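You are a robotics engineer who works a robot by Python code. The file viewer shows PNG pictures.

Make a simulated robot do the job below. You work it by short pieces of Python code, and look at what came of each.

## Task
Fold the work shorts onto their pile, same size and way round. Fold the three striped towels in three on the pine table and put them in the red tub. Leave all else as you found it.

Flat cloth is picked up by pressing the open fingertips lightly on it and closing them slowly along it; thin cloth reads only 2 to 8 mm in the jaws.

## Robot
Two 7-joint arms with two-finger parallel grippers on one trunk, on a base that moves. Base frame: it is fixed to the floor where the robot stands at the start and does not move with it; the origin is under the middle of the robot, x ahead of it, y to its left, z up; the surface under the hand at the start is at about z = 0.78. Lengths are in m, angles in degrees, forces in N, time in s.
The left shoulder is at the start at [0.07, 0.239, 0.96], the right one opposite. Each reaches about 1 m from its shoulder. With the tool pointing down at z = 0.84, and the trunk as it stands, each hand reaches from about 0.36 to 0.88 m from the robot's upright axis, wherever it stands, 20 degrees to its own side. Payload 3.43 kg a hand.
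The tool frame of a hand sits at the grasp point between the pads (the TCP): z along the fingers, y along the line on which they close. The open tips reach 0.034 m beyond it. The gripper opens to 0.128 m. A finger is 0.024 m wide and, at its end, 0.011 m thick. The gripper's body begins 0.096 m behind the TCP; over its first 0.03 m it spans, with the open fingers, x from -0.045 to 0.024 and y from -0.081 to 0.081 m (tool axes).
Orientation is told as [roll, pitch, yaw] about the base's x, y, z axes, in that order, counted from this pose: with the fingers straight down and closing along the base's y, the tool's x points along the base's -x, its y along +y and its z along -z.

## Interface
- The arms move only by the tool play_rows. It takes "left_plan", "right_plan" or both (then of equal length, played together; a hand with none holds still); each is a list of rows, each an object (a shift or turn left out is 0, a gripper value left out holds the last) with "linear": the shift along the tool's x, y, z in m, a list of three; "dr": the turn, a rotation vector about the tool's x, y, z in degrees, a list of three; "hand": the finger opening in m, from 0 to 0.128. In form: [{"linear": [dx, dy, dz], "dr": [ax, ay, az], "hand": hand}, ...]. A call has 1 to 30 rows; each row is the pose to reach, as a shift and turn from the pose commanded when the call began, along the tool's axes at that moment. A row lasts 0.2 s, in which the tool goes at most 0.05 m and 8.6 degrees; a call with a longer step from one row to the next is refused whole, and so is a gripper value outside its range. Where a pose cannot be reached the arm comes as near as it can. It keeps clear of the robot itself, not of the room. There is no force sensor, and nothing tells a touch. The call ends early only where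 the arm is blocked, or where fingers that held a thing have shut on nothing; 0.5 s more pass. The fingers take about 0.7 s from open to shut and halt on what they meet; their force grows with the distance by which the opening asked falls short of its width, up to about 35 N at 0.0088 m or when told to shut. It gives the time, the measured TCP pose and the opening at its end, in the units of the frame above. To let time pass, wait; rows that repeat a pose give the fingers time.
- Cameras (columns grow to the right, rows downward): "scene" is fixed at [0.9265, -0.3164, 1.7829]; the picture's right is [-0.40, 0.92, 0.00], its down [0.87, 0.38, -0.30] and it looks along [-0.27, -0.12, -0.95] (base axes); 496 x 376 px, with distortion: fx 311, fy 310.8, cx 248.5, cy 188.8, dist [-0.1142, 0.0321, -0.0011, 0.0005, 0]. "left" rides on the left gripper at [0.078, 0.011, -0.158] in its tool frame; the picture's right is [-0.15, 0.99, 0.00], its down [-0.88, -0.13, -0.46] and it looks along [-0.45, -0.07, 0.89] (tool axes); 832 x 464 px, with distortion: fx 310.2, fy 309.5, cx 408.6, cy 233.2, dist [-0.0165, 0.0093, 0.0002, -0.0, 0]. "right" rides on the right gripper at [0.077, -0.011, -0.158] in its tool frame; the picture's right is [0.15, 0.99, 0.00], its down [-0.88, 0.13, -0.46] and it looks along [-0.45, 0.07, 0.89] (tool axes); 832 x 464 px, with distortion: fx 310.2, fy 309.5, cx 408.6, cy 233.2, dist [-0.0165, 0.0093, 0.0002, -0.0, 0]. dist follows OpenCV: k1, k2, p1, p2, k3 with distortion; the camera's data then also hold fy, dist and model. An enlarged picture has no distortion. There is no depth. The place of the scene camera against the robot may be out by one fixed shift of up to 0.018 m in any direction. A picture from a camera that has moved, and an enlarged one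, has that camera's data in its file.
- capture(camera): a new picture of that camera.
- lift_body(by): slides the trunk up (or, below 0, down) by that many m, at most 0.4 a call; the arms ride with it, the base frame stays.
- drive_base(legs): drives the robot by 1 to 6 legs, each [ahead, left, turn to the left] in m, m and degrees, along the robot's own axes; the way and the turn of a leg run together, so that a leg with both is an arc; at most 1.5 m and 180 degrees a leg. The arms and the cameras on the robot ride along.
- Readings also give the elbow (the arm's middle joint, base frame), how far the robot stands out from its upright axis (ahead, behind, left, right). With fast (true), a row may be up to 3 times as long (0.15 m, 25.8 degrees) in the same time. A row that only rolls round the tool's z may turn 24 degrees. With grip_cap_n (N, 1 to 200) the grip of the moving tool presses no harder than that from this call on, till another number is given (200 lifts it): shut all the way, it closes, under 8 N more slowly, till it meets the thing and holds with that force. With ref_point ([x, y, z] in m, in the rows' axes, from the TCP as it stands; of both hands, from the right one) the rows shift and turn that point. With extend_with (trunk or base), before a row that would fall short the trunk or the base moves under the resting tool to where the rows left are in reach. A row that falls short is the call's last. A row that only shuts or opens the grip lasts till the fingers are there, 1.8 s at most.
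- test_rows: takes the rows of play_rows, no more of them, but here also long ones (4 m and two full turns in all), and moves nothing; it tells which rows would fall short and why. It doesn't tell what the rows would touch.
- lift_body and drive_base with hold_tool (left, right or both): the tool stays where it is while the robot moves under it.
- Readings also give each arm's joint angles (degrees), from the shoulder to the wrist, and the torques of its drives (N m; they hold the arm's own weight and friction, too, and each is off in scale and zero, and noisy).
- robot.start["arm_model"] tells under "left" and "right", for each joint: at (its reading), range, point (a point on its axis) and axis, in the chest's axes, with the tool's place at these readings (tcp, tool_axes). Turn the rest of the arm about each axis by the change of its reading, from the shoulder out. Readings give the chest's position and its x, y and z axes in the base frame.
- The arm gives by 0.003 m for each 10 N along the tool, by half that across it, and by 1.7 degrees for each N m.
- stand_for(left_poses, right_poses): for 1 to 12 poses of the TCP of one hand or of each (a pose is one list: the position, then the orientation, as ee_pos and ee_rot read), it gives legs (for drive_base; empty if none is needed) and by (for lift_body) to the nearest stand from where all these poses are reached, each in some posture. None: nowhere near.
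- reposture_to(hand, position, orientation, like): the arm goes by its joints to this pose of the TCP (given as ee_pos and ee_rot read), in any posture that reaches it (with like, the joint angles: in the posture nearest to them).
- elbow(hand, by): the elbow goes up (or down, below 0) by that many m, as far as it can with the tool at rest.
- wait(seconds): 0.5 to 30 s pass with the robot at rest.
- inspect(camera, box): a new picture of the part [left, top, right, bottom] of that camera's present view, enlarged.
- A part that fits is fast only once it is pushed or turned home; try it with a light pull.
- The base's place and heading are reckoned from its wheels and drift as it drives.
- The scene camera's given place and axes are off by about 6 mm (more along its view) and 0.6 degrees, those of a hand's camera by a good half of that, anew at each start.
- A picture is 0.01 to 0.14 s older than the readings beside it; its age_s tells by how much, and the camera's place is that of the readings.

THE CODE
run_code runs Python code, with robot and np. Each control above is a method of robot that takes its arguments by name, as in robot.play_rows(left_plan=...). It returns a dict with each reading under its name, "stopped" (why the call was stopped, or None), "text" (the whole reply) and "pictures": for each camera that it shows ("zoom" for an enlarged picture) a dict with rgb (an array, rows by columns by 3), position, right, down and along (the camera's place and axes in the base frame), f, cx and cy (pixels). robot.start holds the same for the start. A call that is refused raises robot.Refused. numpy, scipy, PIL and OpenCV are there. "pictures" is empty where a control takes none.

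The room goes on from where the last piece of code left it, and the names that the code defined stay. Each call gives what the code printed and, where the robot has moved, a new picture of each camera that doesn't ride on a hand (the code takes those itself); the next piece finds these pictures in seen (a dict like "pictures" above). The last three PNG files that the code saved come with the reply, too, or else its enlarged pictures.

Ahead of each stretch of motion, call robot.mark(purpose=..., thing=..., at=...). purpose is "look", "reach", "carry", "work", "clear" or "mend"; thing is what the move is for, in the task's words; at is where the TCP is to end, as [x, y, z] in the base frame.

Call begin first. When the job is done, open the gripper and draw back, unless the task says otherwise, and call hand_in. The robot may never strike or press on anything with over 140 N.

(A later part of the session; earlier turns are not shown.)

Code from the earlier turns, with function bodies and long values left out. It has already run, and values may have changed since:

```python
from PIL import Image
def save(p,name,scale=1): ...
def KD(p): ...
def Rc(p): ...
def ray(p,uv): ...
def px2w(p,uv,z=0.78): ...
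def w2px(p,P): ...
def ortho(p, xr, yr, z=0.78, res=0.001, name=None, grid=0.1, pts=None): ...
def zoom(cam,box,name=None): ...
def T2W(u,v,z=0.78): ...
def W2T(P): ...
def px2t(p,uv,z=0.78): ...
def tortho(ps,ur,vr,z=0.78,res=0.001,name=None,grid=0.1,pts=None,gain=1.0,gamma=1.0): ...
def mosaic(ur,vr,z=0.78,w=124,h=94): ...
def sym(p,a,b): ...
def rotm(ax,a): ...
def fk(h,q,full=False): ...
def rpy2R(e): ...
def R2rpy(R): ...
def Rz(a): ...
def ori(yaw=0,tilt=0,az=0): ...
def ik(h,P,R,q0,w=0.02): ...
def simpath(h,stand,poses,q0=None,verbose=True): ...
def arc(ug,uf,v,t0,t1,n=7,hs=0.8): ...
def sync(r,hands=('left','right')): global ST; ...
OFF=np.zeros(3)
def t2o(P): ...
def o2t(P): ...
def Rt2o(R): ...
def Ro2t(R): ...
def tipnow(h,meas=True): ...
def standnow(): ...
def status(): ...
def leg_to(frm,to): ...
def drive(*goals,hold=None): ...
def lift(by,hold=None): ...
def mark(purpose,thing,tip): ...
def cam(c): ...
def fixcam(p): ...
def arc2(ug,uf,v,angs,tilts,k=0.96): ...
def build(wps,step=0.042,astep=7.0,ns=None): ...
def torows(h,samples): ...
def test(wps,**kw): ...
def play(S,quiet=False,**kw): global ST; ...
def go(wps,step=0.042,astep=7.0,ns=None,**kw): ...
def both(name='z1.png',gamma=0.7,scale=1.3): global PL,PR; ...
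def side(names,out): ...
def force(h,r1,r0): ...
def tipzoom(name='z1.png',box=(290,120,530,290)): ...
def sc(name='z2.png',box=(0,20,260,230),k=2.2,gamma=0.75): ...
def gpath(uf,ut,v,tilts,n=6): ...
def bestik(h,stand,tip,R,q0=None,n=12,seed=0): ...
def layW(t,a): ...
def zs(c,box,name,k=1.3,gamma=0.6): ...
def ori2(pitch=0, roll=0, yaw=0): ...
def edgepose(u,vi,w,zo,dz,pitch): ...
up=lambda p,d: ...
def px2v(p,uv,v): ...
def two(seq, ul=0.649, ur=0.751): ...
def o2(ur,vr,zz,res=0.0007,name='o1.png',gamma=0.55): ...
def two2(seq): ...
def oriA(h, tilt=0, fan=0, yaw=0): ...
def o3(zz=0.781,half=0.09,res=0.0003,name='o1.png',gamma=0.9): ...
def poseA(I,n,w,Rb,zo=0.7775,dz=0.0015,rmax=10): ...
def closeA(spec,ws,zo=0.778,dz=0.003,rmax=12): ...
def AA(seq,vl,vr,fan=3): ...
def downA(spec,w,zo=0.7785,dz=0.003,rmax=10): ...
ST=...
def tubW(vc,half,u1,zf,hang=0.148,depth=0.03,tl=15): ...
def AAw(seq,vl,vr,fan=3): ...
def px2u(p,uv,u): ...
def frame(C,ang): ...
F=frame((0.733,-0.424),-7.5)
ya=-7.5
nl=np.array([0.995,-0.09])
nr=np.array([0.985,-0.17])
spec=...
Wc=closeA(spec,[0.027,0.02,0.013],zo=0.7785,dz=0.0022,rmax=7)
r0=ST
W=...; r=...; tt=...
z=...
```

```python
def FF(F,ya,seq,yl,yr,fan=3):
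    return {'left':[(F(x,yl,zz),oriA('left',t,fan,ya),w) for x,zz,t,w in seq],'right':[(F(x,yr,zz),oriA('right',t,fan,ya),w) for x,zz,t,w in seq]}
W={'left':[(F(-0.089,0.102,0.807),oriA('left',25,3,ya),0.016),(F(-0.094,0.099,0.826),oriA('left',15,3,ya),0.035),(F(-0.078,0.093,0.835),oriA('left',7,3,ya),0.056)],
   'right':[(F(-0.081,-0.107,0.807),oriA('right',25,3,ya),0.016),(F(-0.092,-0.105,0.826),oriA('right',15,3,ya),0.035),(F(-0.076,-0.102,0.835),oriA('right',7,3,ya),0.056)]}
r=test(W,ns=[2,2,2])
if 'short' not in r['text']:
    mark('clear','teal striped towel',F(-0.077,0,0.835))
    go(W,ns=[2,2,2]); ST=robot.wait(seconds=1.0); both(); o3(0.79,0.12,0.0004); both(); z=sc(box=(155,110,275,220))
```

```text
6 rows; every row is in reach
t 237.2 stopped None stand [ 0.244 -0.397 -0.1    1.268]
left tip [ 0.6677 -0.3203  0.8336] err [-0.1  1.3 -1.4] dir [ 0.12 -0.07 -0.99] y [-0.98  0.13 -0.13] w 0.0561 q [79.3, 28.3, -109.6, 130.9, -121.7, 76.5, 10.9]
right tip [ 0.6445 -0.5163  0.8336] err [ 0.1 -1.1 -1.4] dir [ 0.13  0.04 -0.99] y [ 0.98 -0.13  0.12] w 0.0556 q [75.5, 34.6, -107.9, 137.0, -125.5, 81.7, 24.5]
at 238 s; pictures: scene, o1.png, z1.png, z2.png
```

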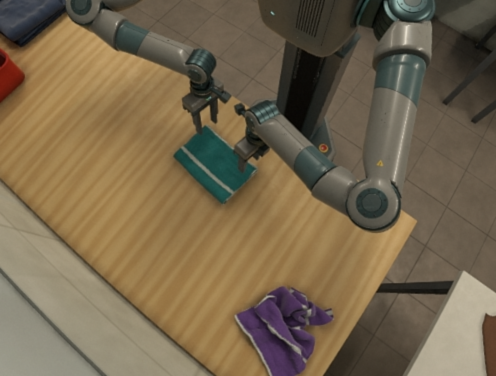

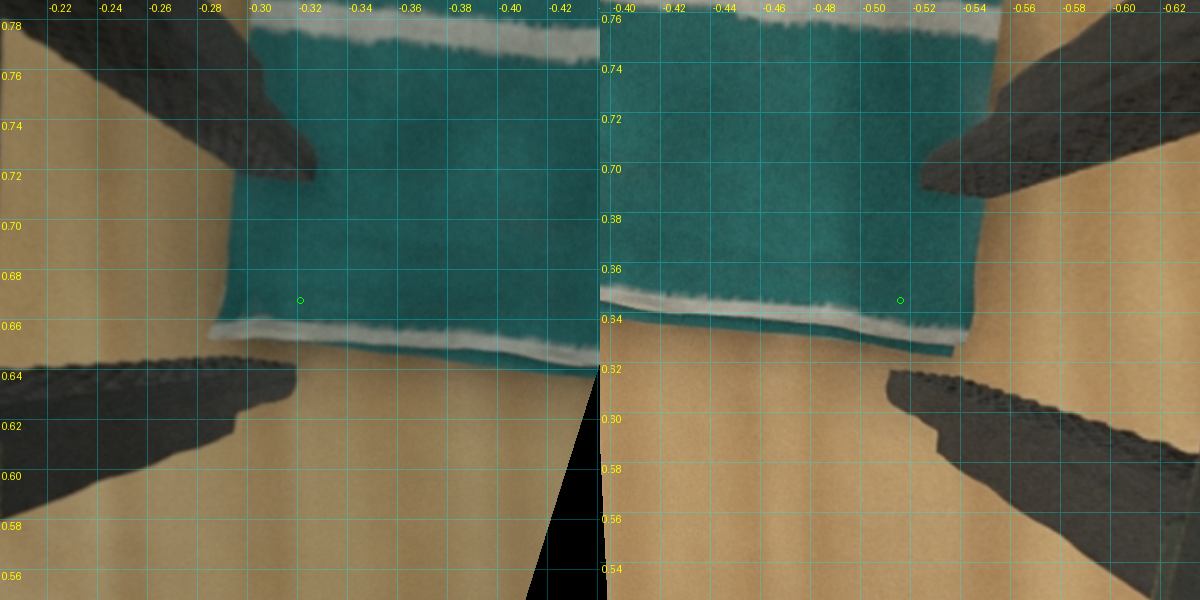

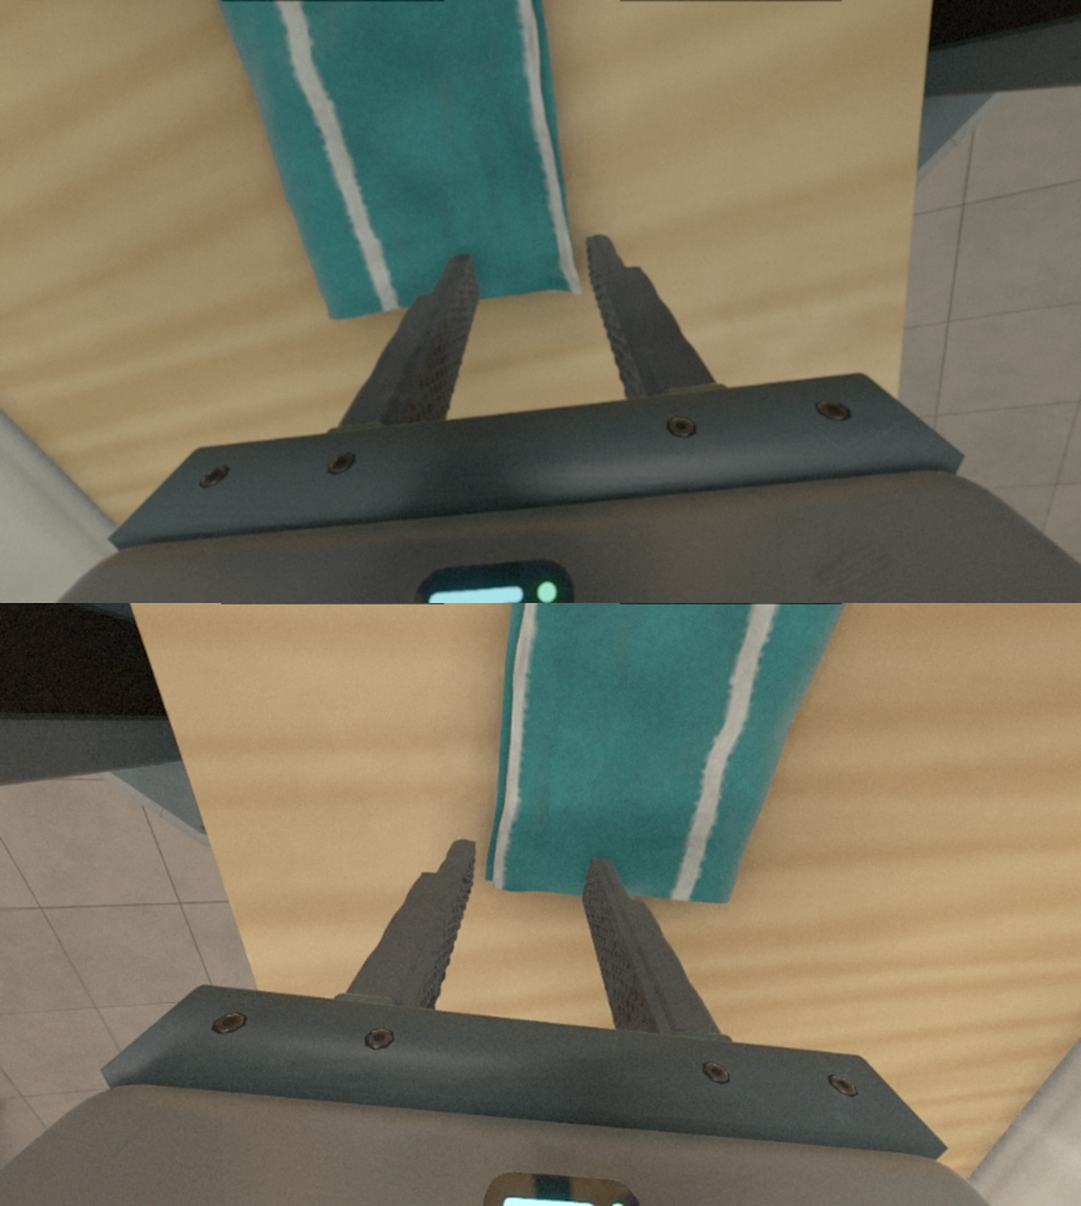

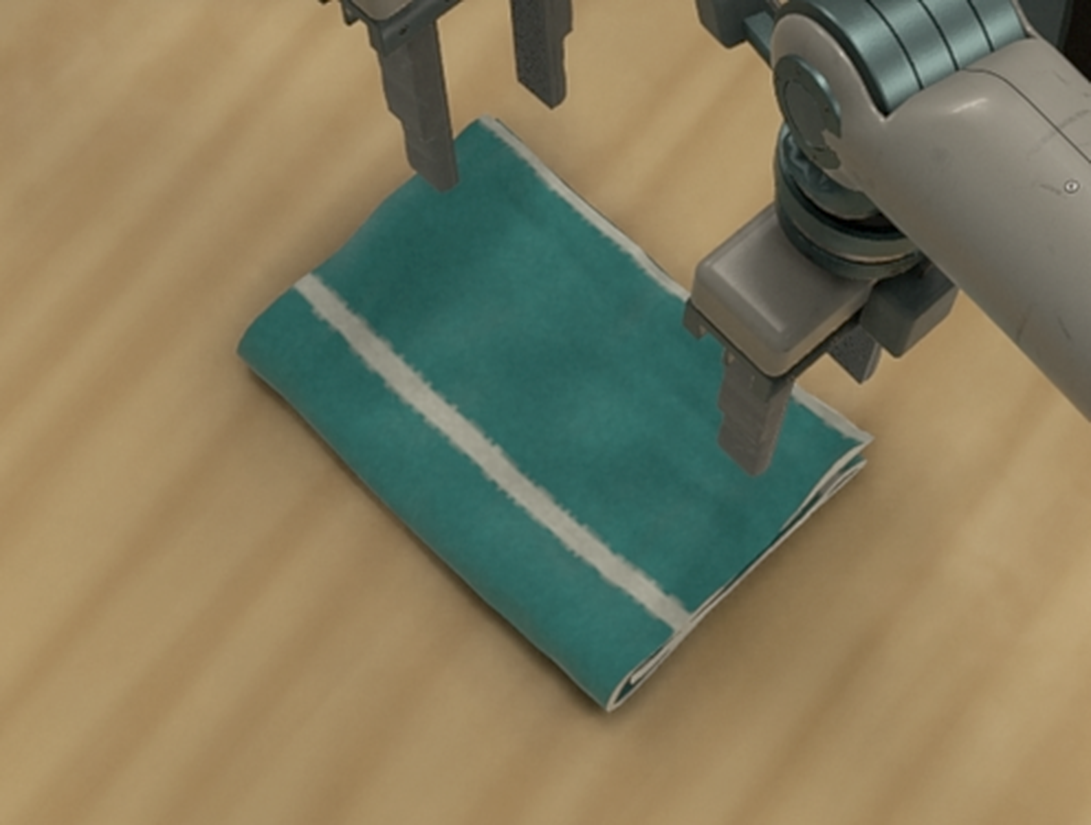

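```python
a=np.array([0.991,-0.13]); n=-a
spec={'left':(np.array([0.650,-0.319])+0.04*a,n,oriA('left',0,3,ya)),'right':(np.array([0.625,-0.511])+0.04*a,n,oriA('right',0,3,ya))}
W=downA(spec,0.05,zo=0.7795,dz=0.005,rmax=14); Wc=closeA(spec,[0.04,0.028,0.017],zo=0.7795,dz=0.005,rmax=14)
for h in W: W[h][0]=up(W[h][1],0.02)
r=test({h:W[h]+Wc[h] for h in W},ns=[2,2,2,2,2,2]); r0=ST
if 'short' not in r['text']:
    mark('reach','teal striped towel',F(-0.08,0,0.782))
    r1=go(W,ns=[2,2]); print([force(h,r1,r0).round(1) for h in W]); tipzoom('z2.png',box=(300,120,520,260))
    mark('work','teal striped towel',F(-0.058,0,0.782))
    go(Wc,ns=[2,2,2,2]); tipzoom(box=(300,120,520,260))
```

```text
12 rows; every row is in reach
t 239.5 stopped None stand [ 0.244 -0.397 -0.1    1.269]
left tip [ 0.6653 -0.32    0.7857] err [0.3 0.9 3. ] dir [ 0.11 -0.06 -0.99] y [-0.98  0.14 -0.12] w 0.05 q [74.3, 27.7, -111.9, 126.3, -126.6, 74.2, 8.9]
right tip [ 0.6408 -0.5132  0.7852] err [ 0.8 -0.3  2.5] dir [ 0.12  0.04 -0.99] y [ 0.99 -0.13  0.11] w 0.0498 q [70.9, 33.6, -110.8, 132.1, -130.9, 78.8, 23.2]
[array([-0. , -1.9, 11. ]), array([ 1.7,  0. , 10.7])]
t 241.8 stopped None stand [ 0.244 -0.397 -0.1    1.269]
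left tip [ 0.6843 -0.3241  0.7862] err [-2.5 -0.3  5.4] dir [ 0.24 -0.09 -0.97] y [-0.96  0.13 -0.25] w 0.0128 q [73.5, 27.6, -113.4, 127.9, -136.9, 75.8, 12.9]
right tip [ 0.6611 -0.5163  0.7868] err [-0.6 -0.5  6. ] dir [ 0.26  0.02 -0.97] y [ 0.96 -0.12  0.25] w 0.0076 q [69.8, 33.0, -111.9, 133.4, -140.1, 83.0, 26.1]
at 242 s; pictures: scene, z2.png, z1.png
```

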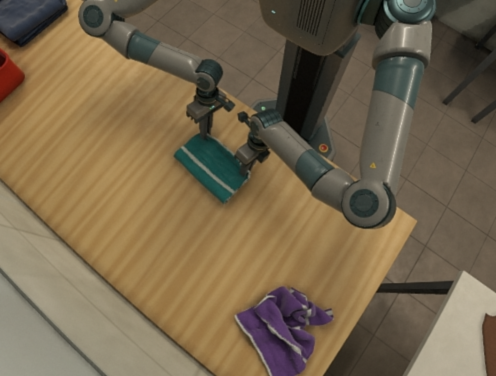

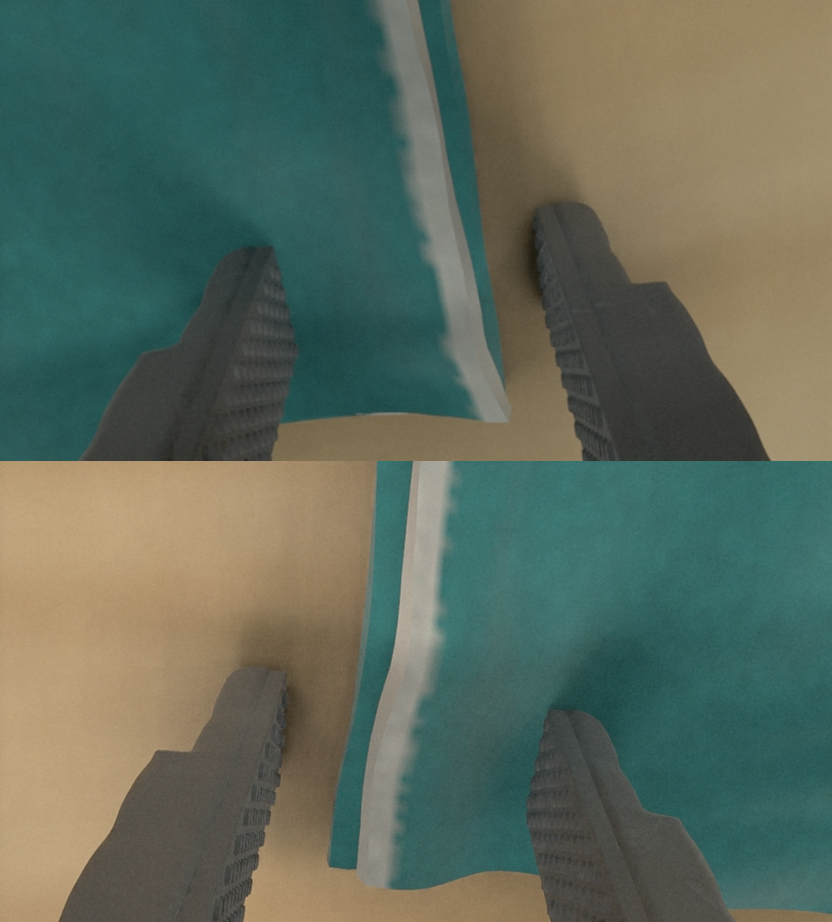

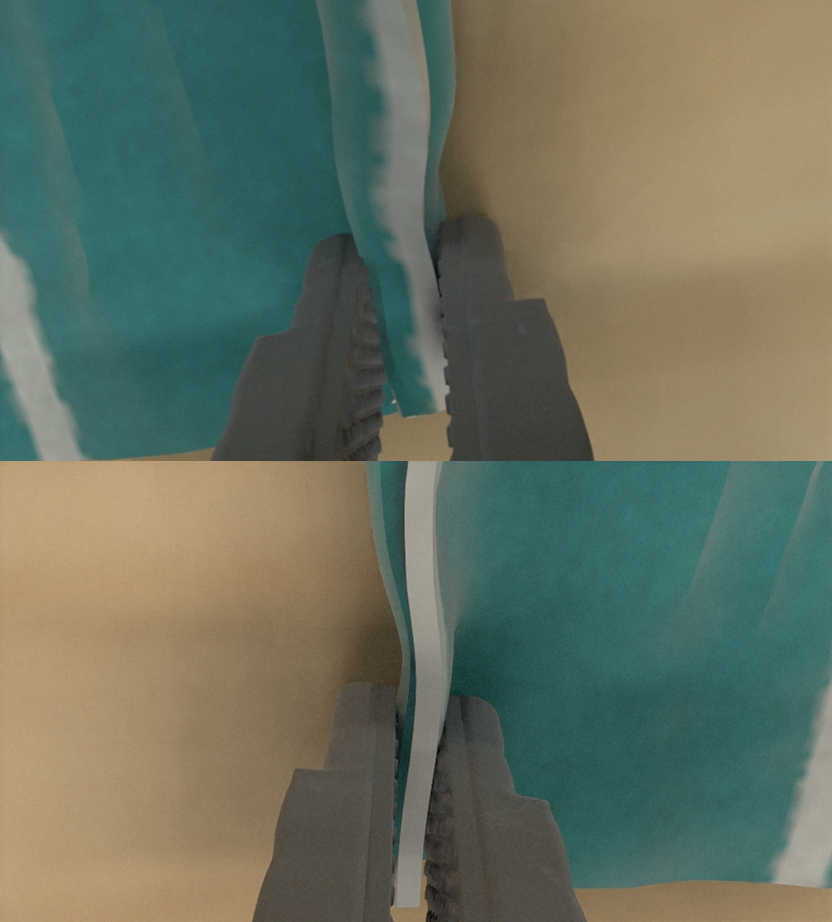

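```python
W={'left':[(F(-0.045,0.094,0.81),oriA('left',10,3,ya)),(F(0.02,0.094,0.895),oriA('left',4,3,ya)),(F(0.065,0.085,0.98),oriA('left',0,3,-6)),((0.93,-0.453,1.08),oriA('left',2,3))],
   'right':[(F(-0.043,-0.100,0.81),oriA('right',10,3,ya)),(F(0.02,-0.100,0.895),oriA('right',4,3,ya)),(F(0.067,-0.109,0.98),oriA('right',0,3,-6)),((0.93,-0.647,1.08),oriA('right',2,3))]}
r=test(W,step=0.025)
if 'short' not in r['text']:
    mark('carry','teal striped towel',(0.93,-0.55,1.08))
    go(W,step=0.025); both(); z=sc(box=(60,90,260,290))
```

```text
18 rows; every row is in reach
t 246.2 stopped None stand [ 0.244 -0.397 -0.1    1.269]
left tip [ 0.9289 -0.4537  1.0793] err [-1.1 -0.7 -0.7] dir [ 0.04 -0.05 -1.  ] y [-1.    0.   -0.04] w 0.0088 q [100.1, 5.3, -93.9, 70.1, -80.6, 86.9, -25.7]
right tip [ 0.9303 -0.6467  1.0797] err [ 0.3  0.3 -0.3] dir [ 0.04  0.05 -1.  ] y [1.   0.   0.04] w 0.0071 q [99.7, 39.4, -92.9, 86.2, -82.6, 90.1, -43.4]
at 249 s; pictures: scene, z1.png, z2.png
```

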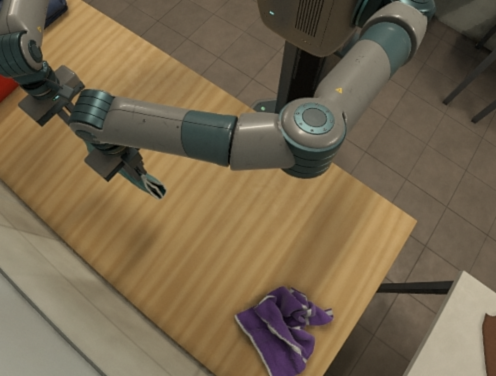

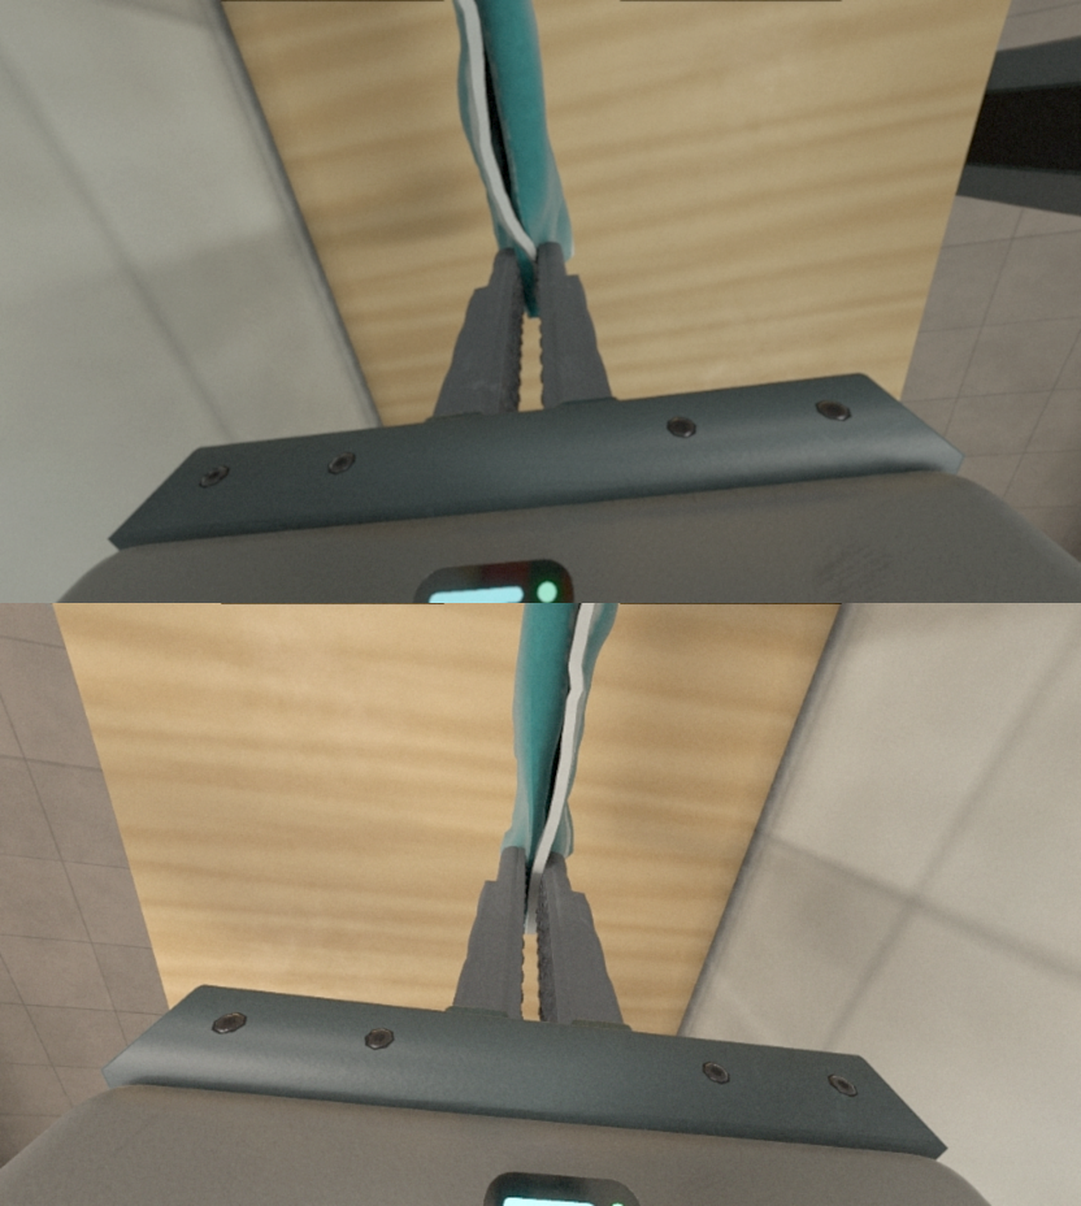

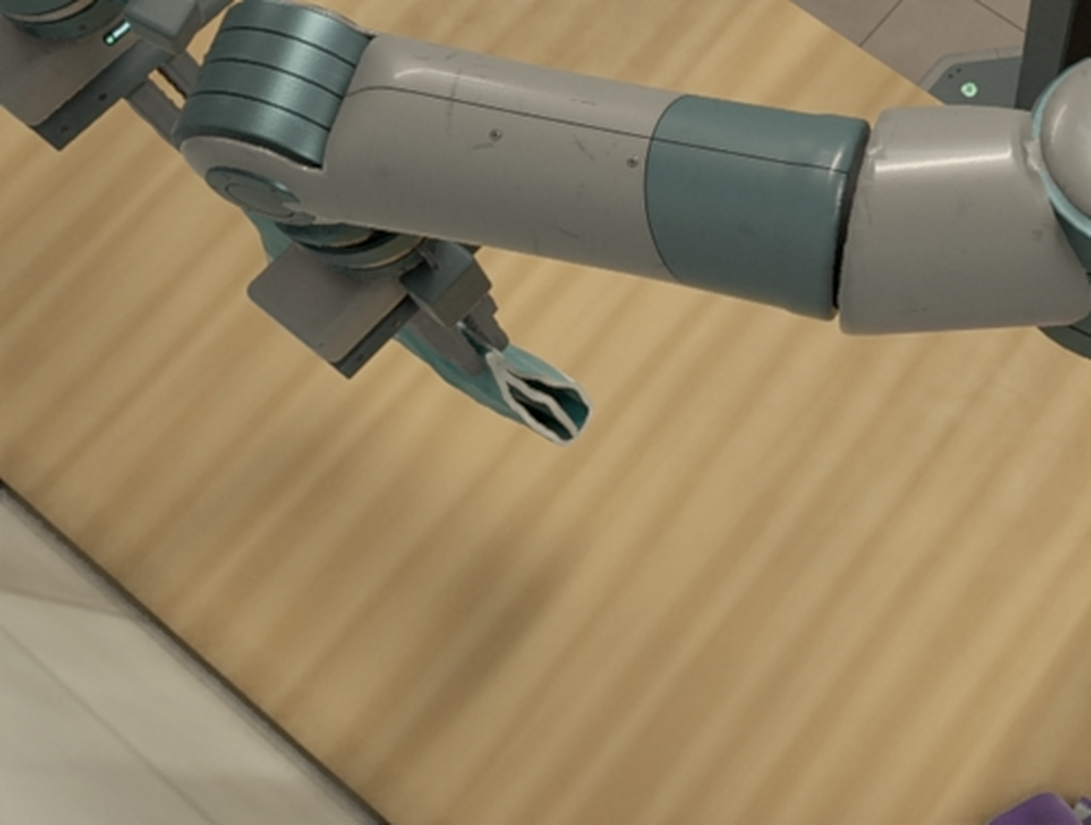

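```python
mark('carry','teal striped towel',(1.02,-1.48,1.08))
drive((0.335,-1.335,0))
both(); o2((0.8,1.25),(-1.8,-1.2),0.88,res=0.0009,gamma=0.8); both()
```

```text
t 253.9 stopped None stand [ 0.335 -1.352  0.2    1.269]
left tip [ 1.0205 -1.4053  1.0791] err [0. 0. 0.] dir [ 0.04 -0.05 -1.  ] y [-1.   -0.   -0.04] w 0.0088 q [100.1, 5.4, -93.9, 70.1, -80.6, 86.8, -25.7]
right tip [ 1.0227 -1.5988  1.0797] err [0. 0. 0.] dir [ 0.04  0.05 -1.  ] y [1.   0.01 0.04] w 0.0071 q [99.7, 39.4, -92.9, 86.3, -82.6, 90.1, -43.3]
at 254 s; pictures: scene, b.png, o1.png, z1.png
```

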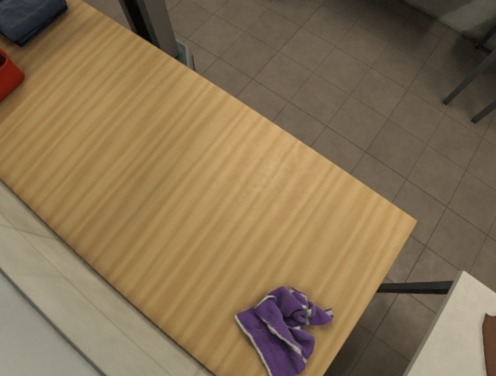

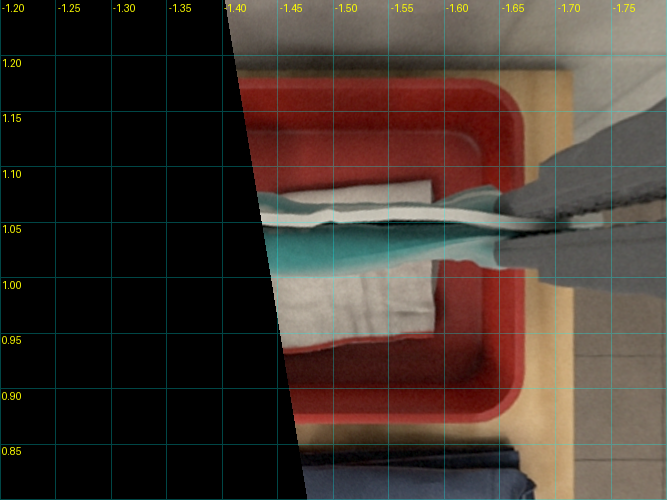

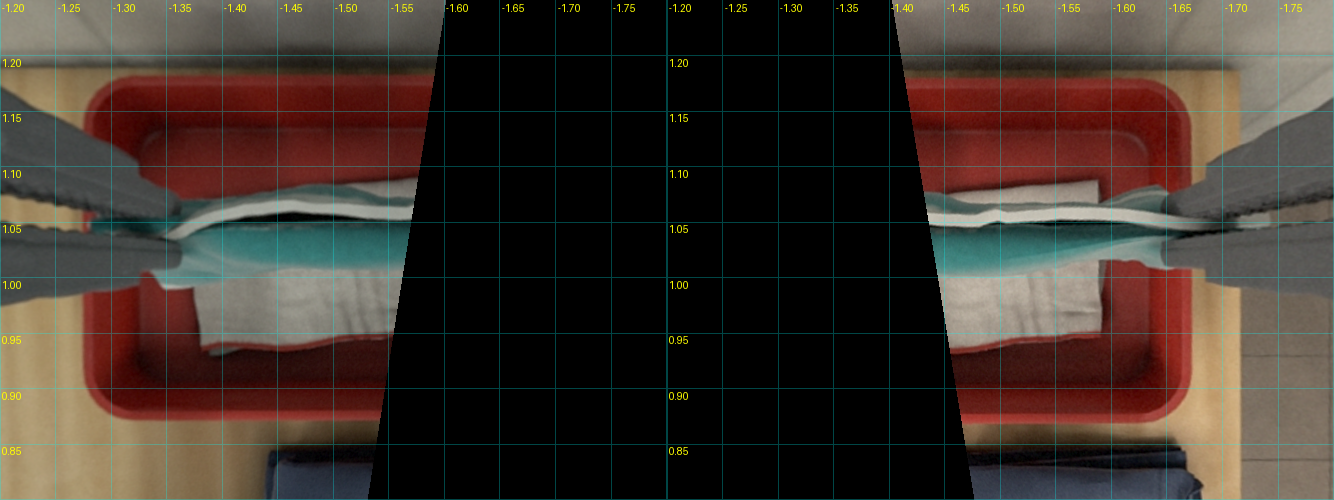

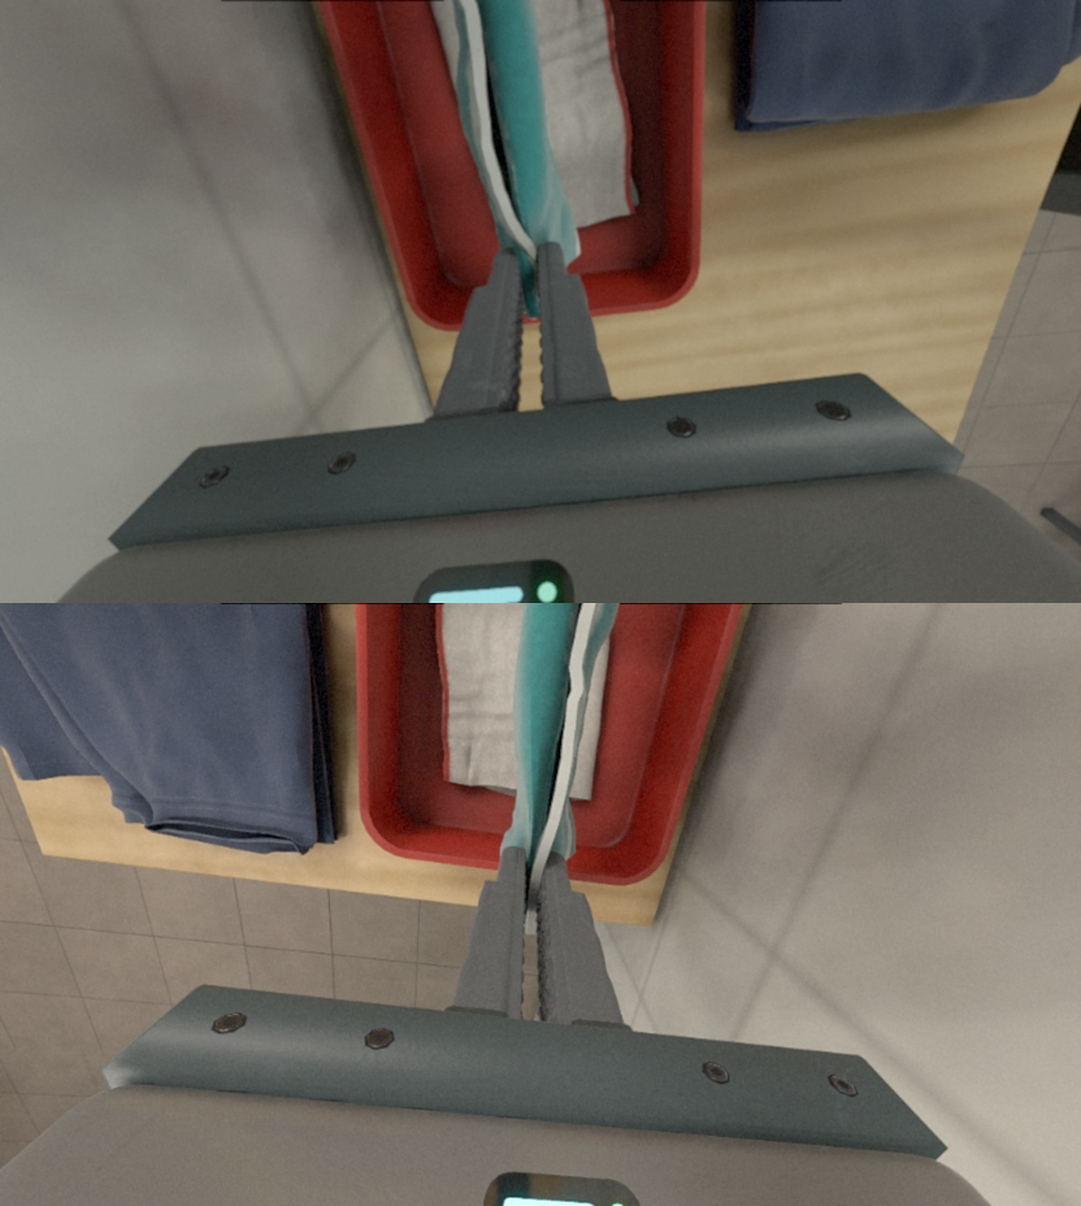

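```python
W=tubW(-1.473,0.097,1.11,0.797,hang=0.146)
r=test(W,step=0.025)
if 'short' not in r['text']:
    mark('carry','teal striped towel',(0.967,-1.473,0.814))
    go(W,step=0.025,ns=[3,0,4,4,4]); both()
```

```text
16 rows; every row is in reach
t 259.0 stopped None stand [ 0.335 -1.352  0.2    1.269]
left tip [ 0.9666 -1.3771  0.8143] err [-0.4 -1.1  0.3] dir [ 0.26 -0.05 -0.96] y [-0.97  0.   -0.26] w 0.0088 q [82.3, 11.4, -109.8, 92.3, -115.4, 65.5, -0.5]
right tip [ 0.9667 -1.5713  0.8143] err [-0.3 -1.3  0.3] dir [ 0.26  0.05 -0.96] y [ 0.97 -0.    0.26] w 0.0071 q [76.8, 43.5, -101.9, 105.0, -119.1, 63.8, -20.0]
at 259 s; pictures: scene, z1.png
```

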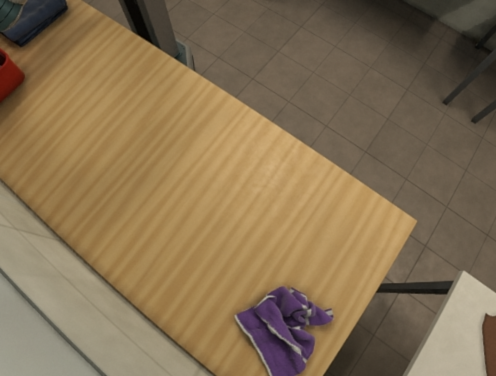

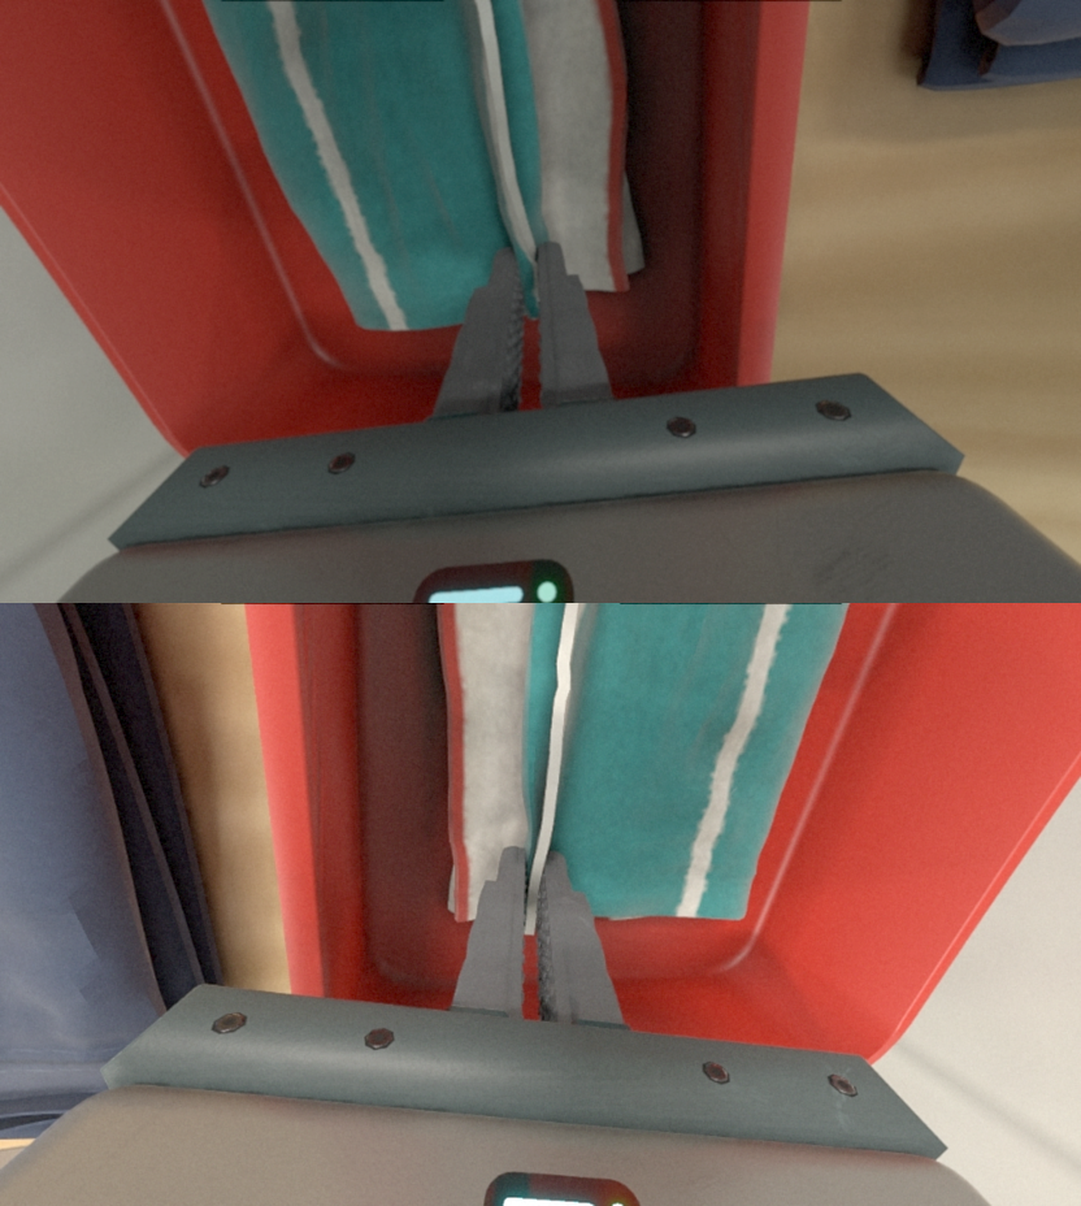

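```python
W=AAw([(0.962,0.816,13,0.028),(0.936,0.825,3,0.028),(0.938,0.87,0,0.03),(0.93,1.0,0,0.04)],-1.376,-1.570)
r=test(W,ns=[2,3,2,0])
if 'short' not in r['text']:
    mark('clear','teal striped towel',(0.93,-1.473,1.0))
    go(W,ns=[2,3,2,0]); both(); o2((0.8,1.25),(-1.75,-1.2),0.81,res=0.0009,gamma=0.8); both()
M=mosaic((0.85,1.2),(-0.1,0.25))
tortho(M,(0.85,1.2),(-0.12,0.25),z=0.785,res=0.0004,name='a.png',gamma=0.7,grid=0.05)
```

```text
11 rows; every row is in reach
t 262.6 stopped None stand [ 0.335 -1.352  0.2    1.27 ]
left tip [ 0.9288 -1.3754  1.0007] err [-1.2  0.6  0.7] dir [ 0.   -0.05 -1.  ] y [-1.  0. -0.] w 0.0399 q [96.0, 13.9, -97.9, 93.7, -84.3, 80.2, -11.3]
right tip [ 0.9295 -1.5697  1.0005] err [-0.5  0.3  0.5] dir [ 0.    0.06 -1.  ] y [ 1. -0.  0.] w 0.0401 q [94.6, 44.3, -96.0, 106.2, -86.4, 83.5, -28.0]
at 263 s; pictures: scene, o1.png, z1.png, a.png
```

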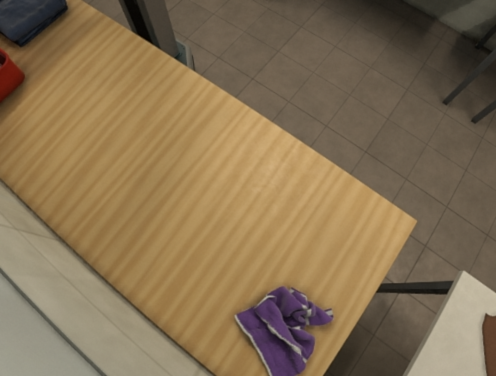

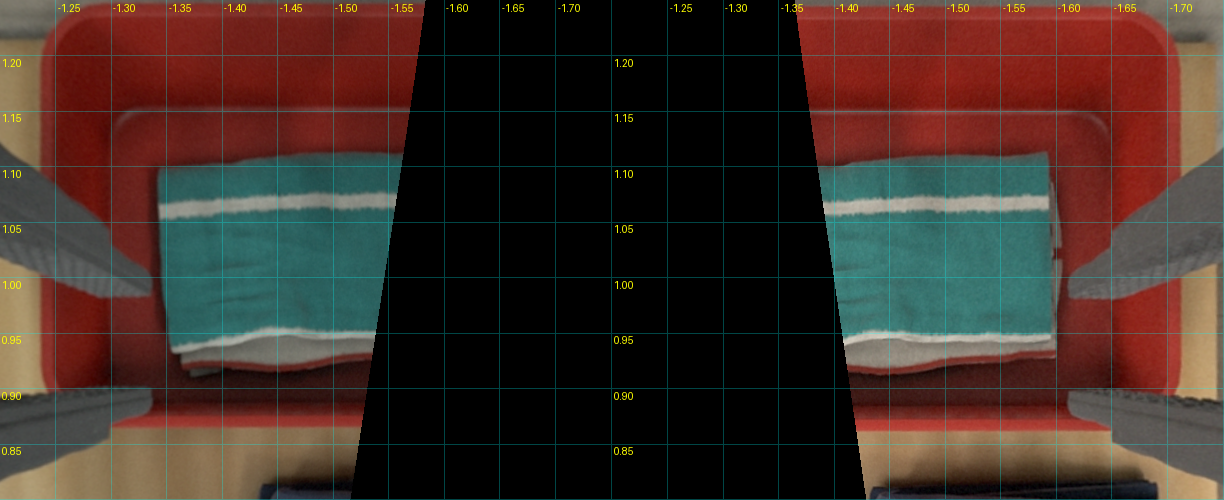

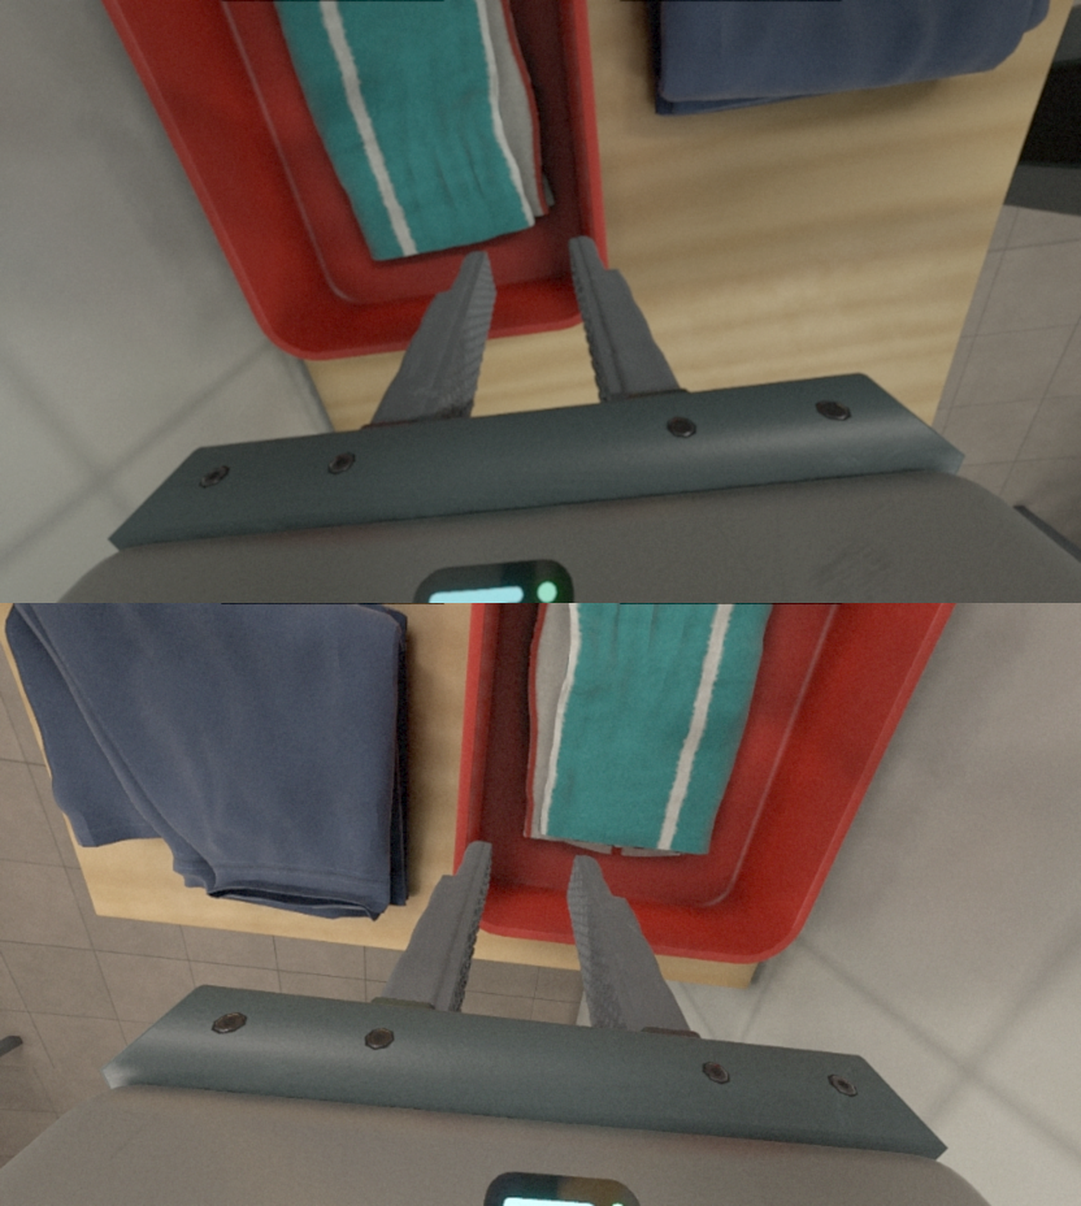

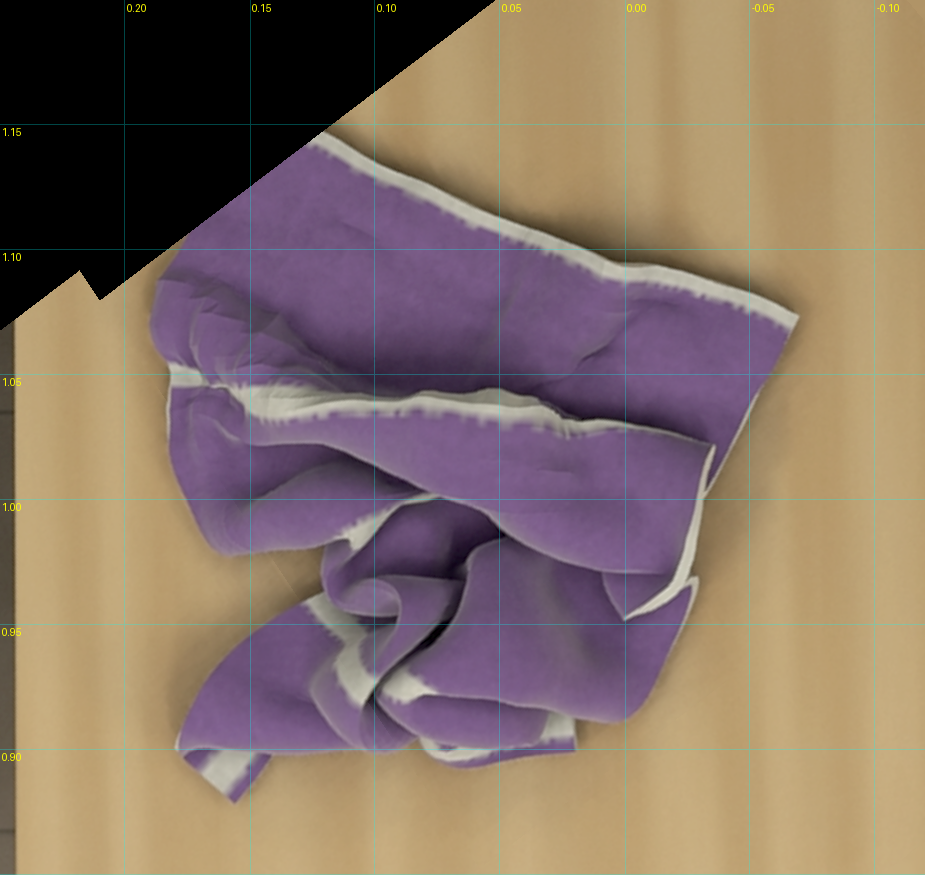

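```python
print(OFF)
sc()
```

```text
[-0.03  -0.016  0.   ]
at 263 s; pictures: z2.png
```

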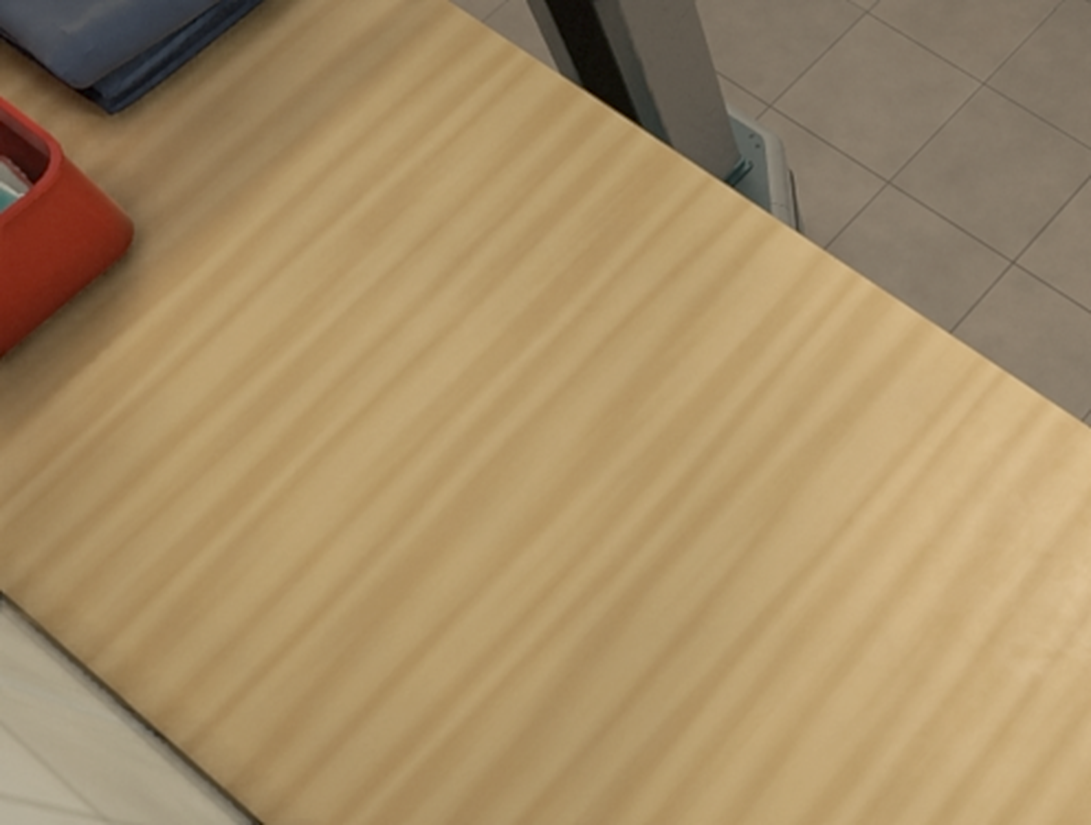

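```python
S=cam('scene')
I=Image.fromarray(np.asarray(S['rgb']).astype(np.uint8)); I.resize((I.width*2,I.height*2),Image.LANCZOS).save('z1.png')
z=zs('scene',(350,256,496,376),'z2.png',k=2.2,gamma=0.7)
tortho(z,(0.78,1.26),(-0.18,0.30),z=0.785,res=0.0005,name='o1.png',gamma=0.7,grid=0.05)
status()
```

```text
t 262.6 stopped None stand [ 0.335 -1.352  0.2    1.27 ]
left tip [ 0.9288 -1.3754  1.0007] err [-1.2  0.6  0.7] dir [ 0.   -0.05 -1.  ] y [-1.  0. -0.] w 0.0399 q [96.0, 13.9, -97.9, 93.7, -84.3, 80.2, -11.3]
right tip [ 0.9295 -1.5697  1.0005] err [-0.5  0.3  0.5] dir [ 0.    0.06 -1.  ] y [ 1. -0.  0.] w 0.0401 q [94.6, 44.3, -96.0, 106.2, -86.4, 83.5, -28.0]
at 263 s; pictures: z1.png, z2.png, o1.png
```

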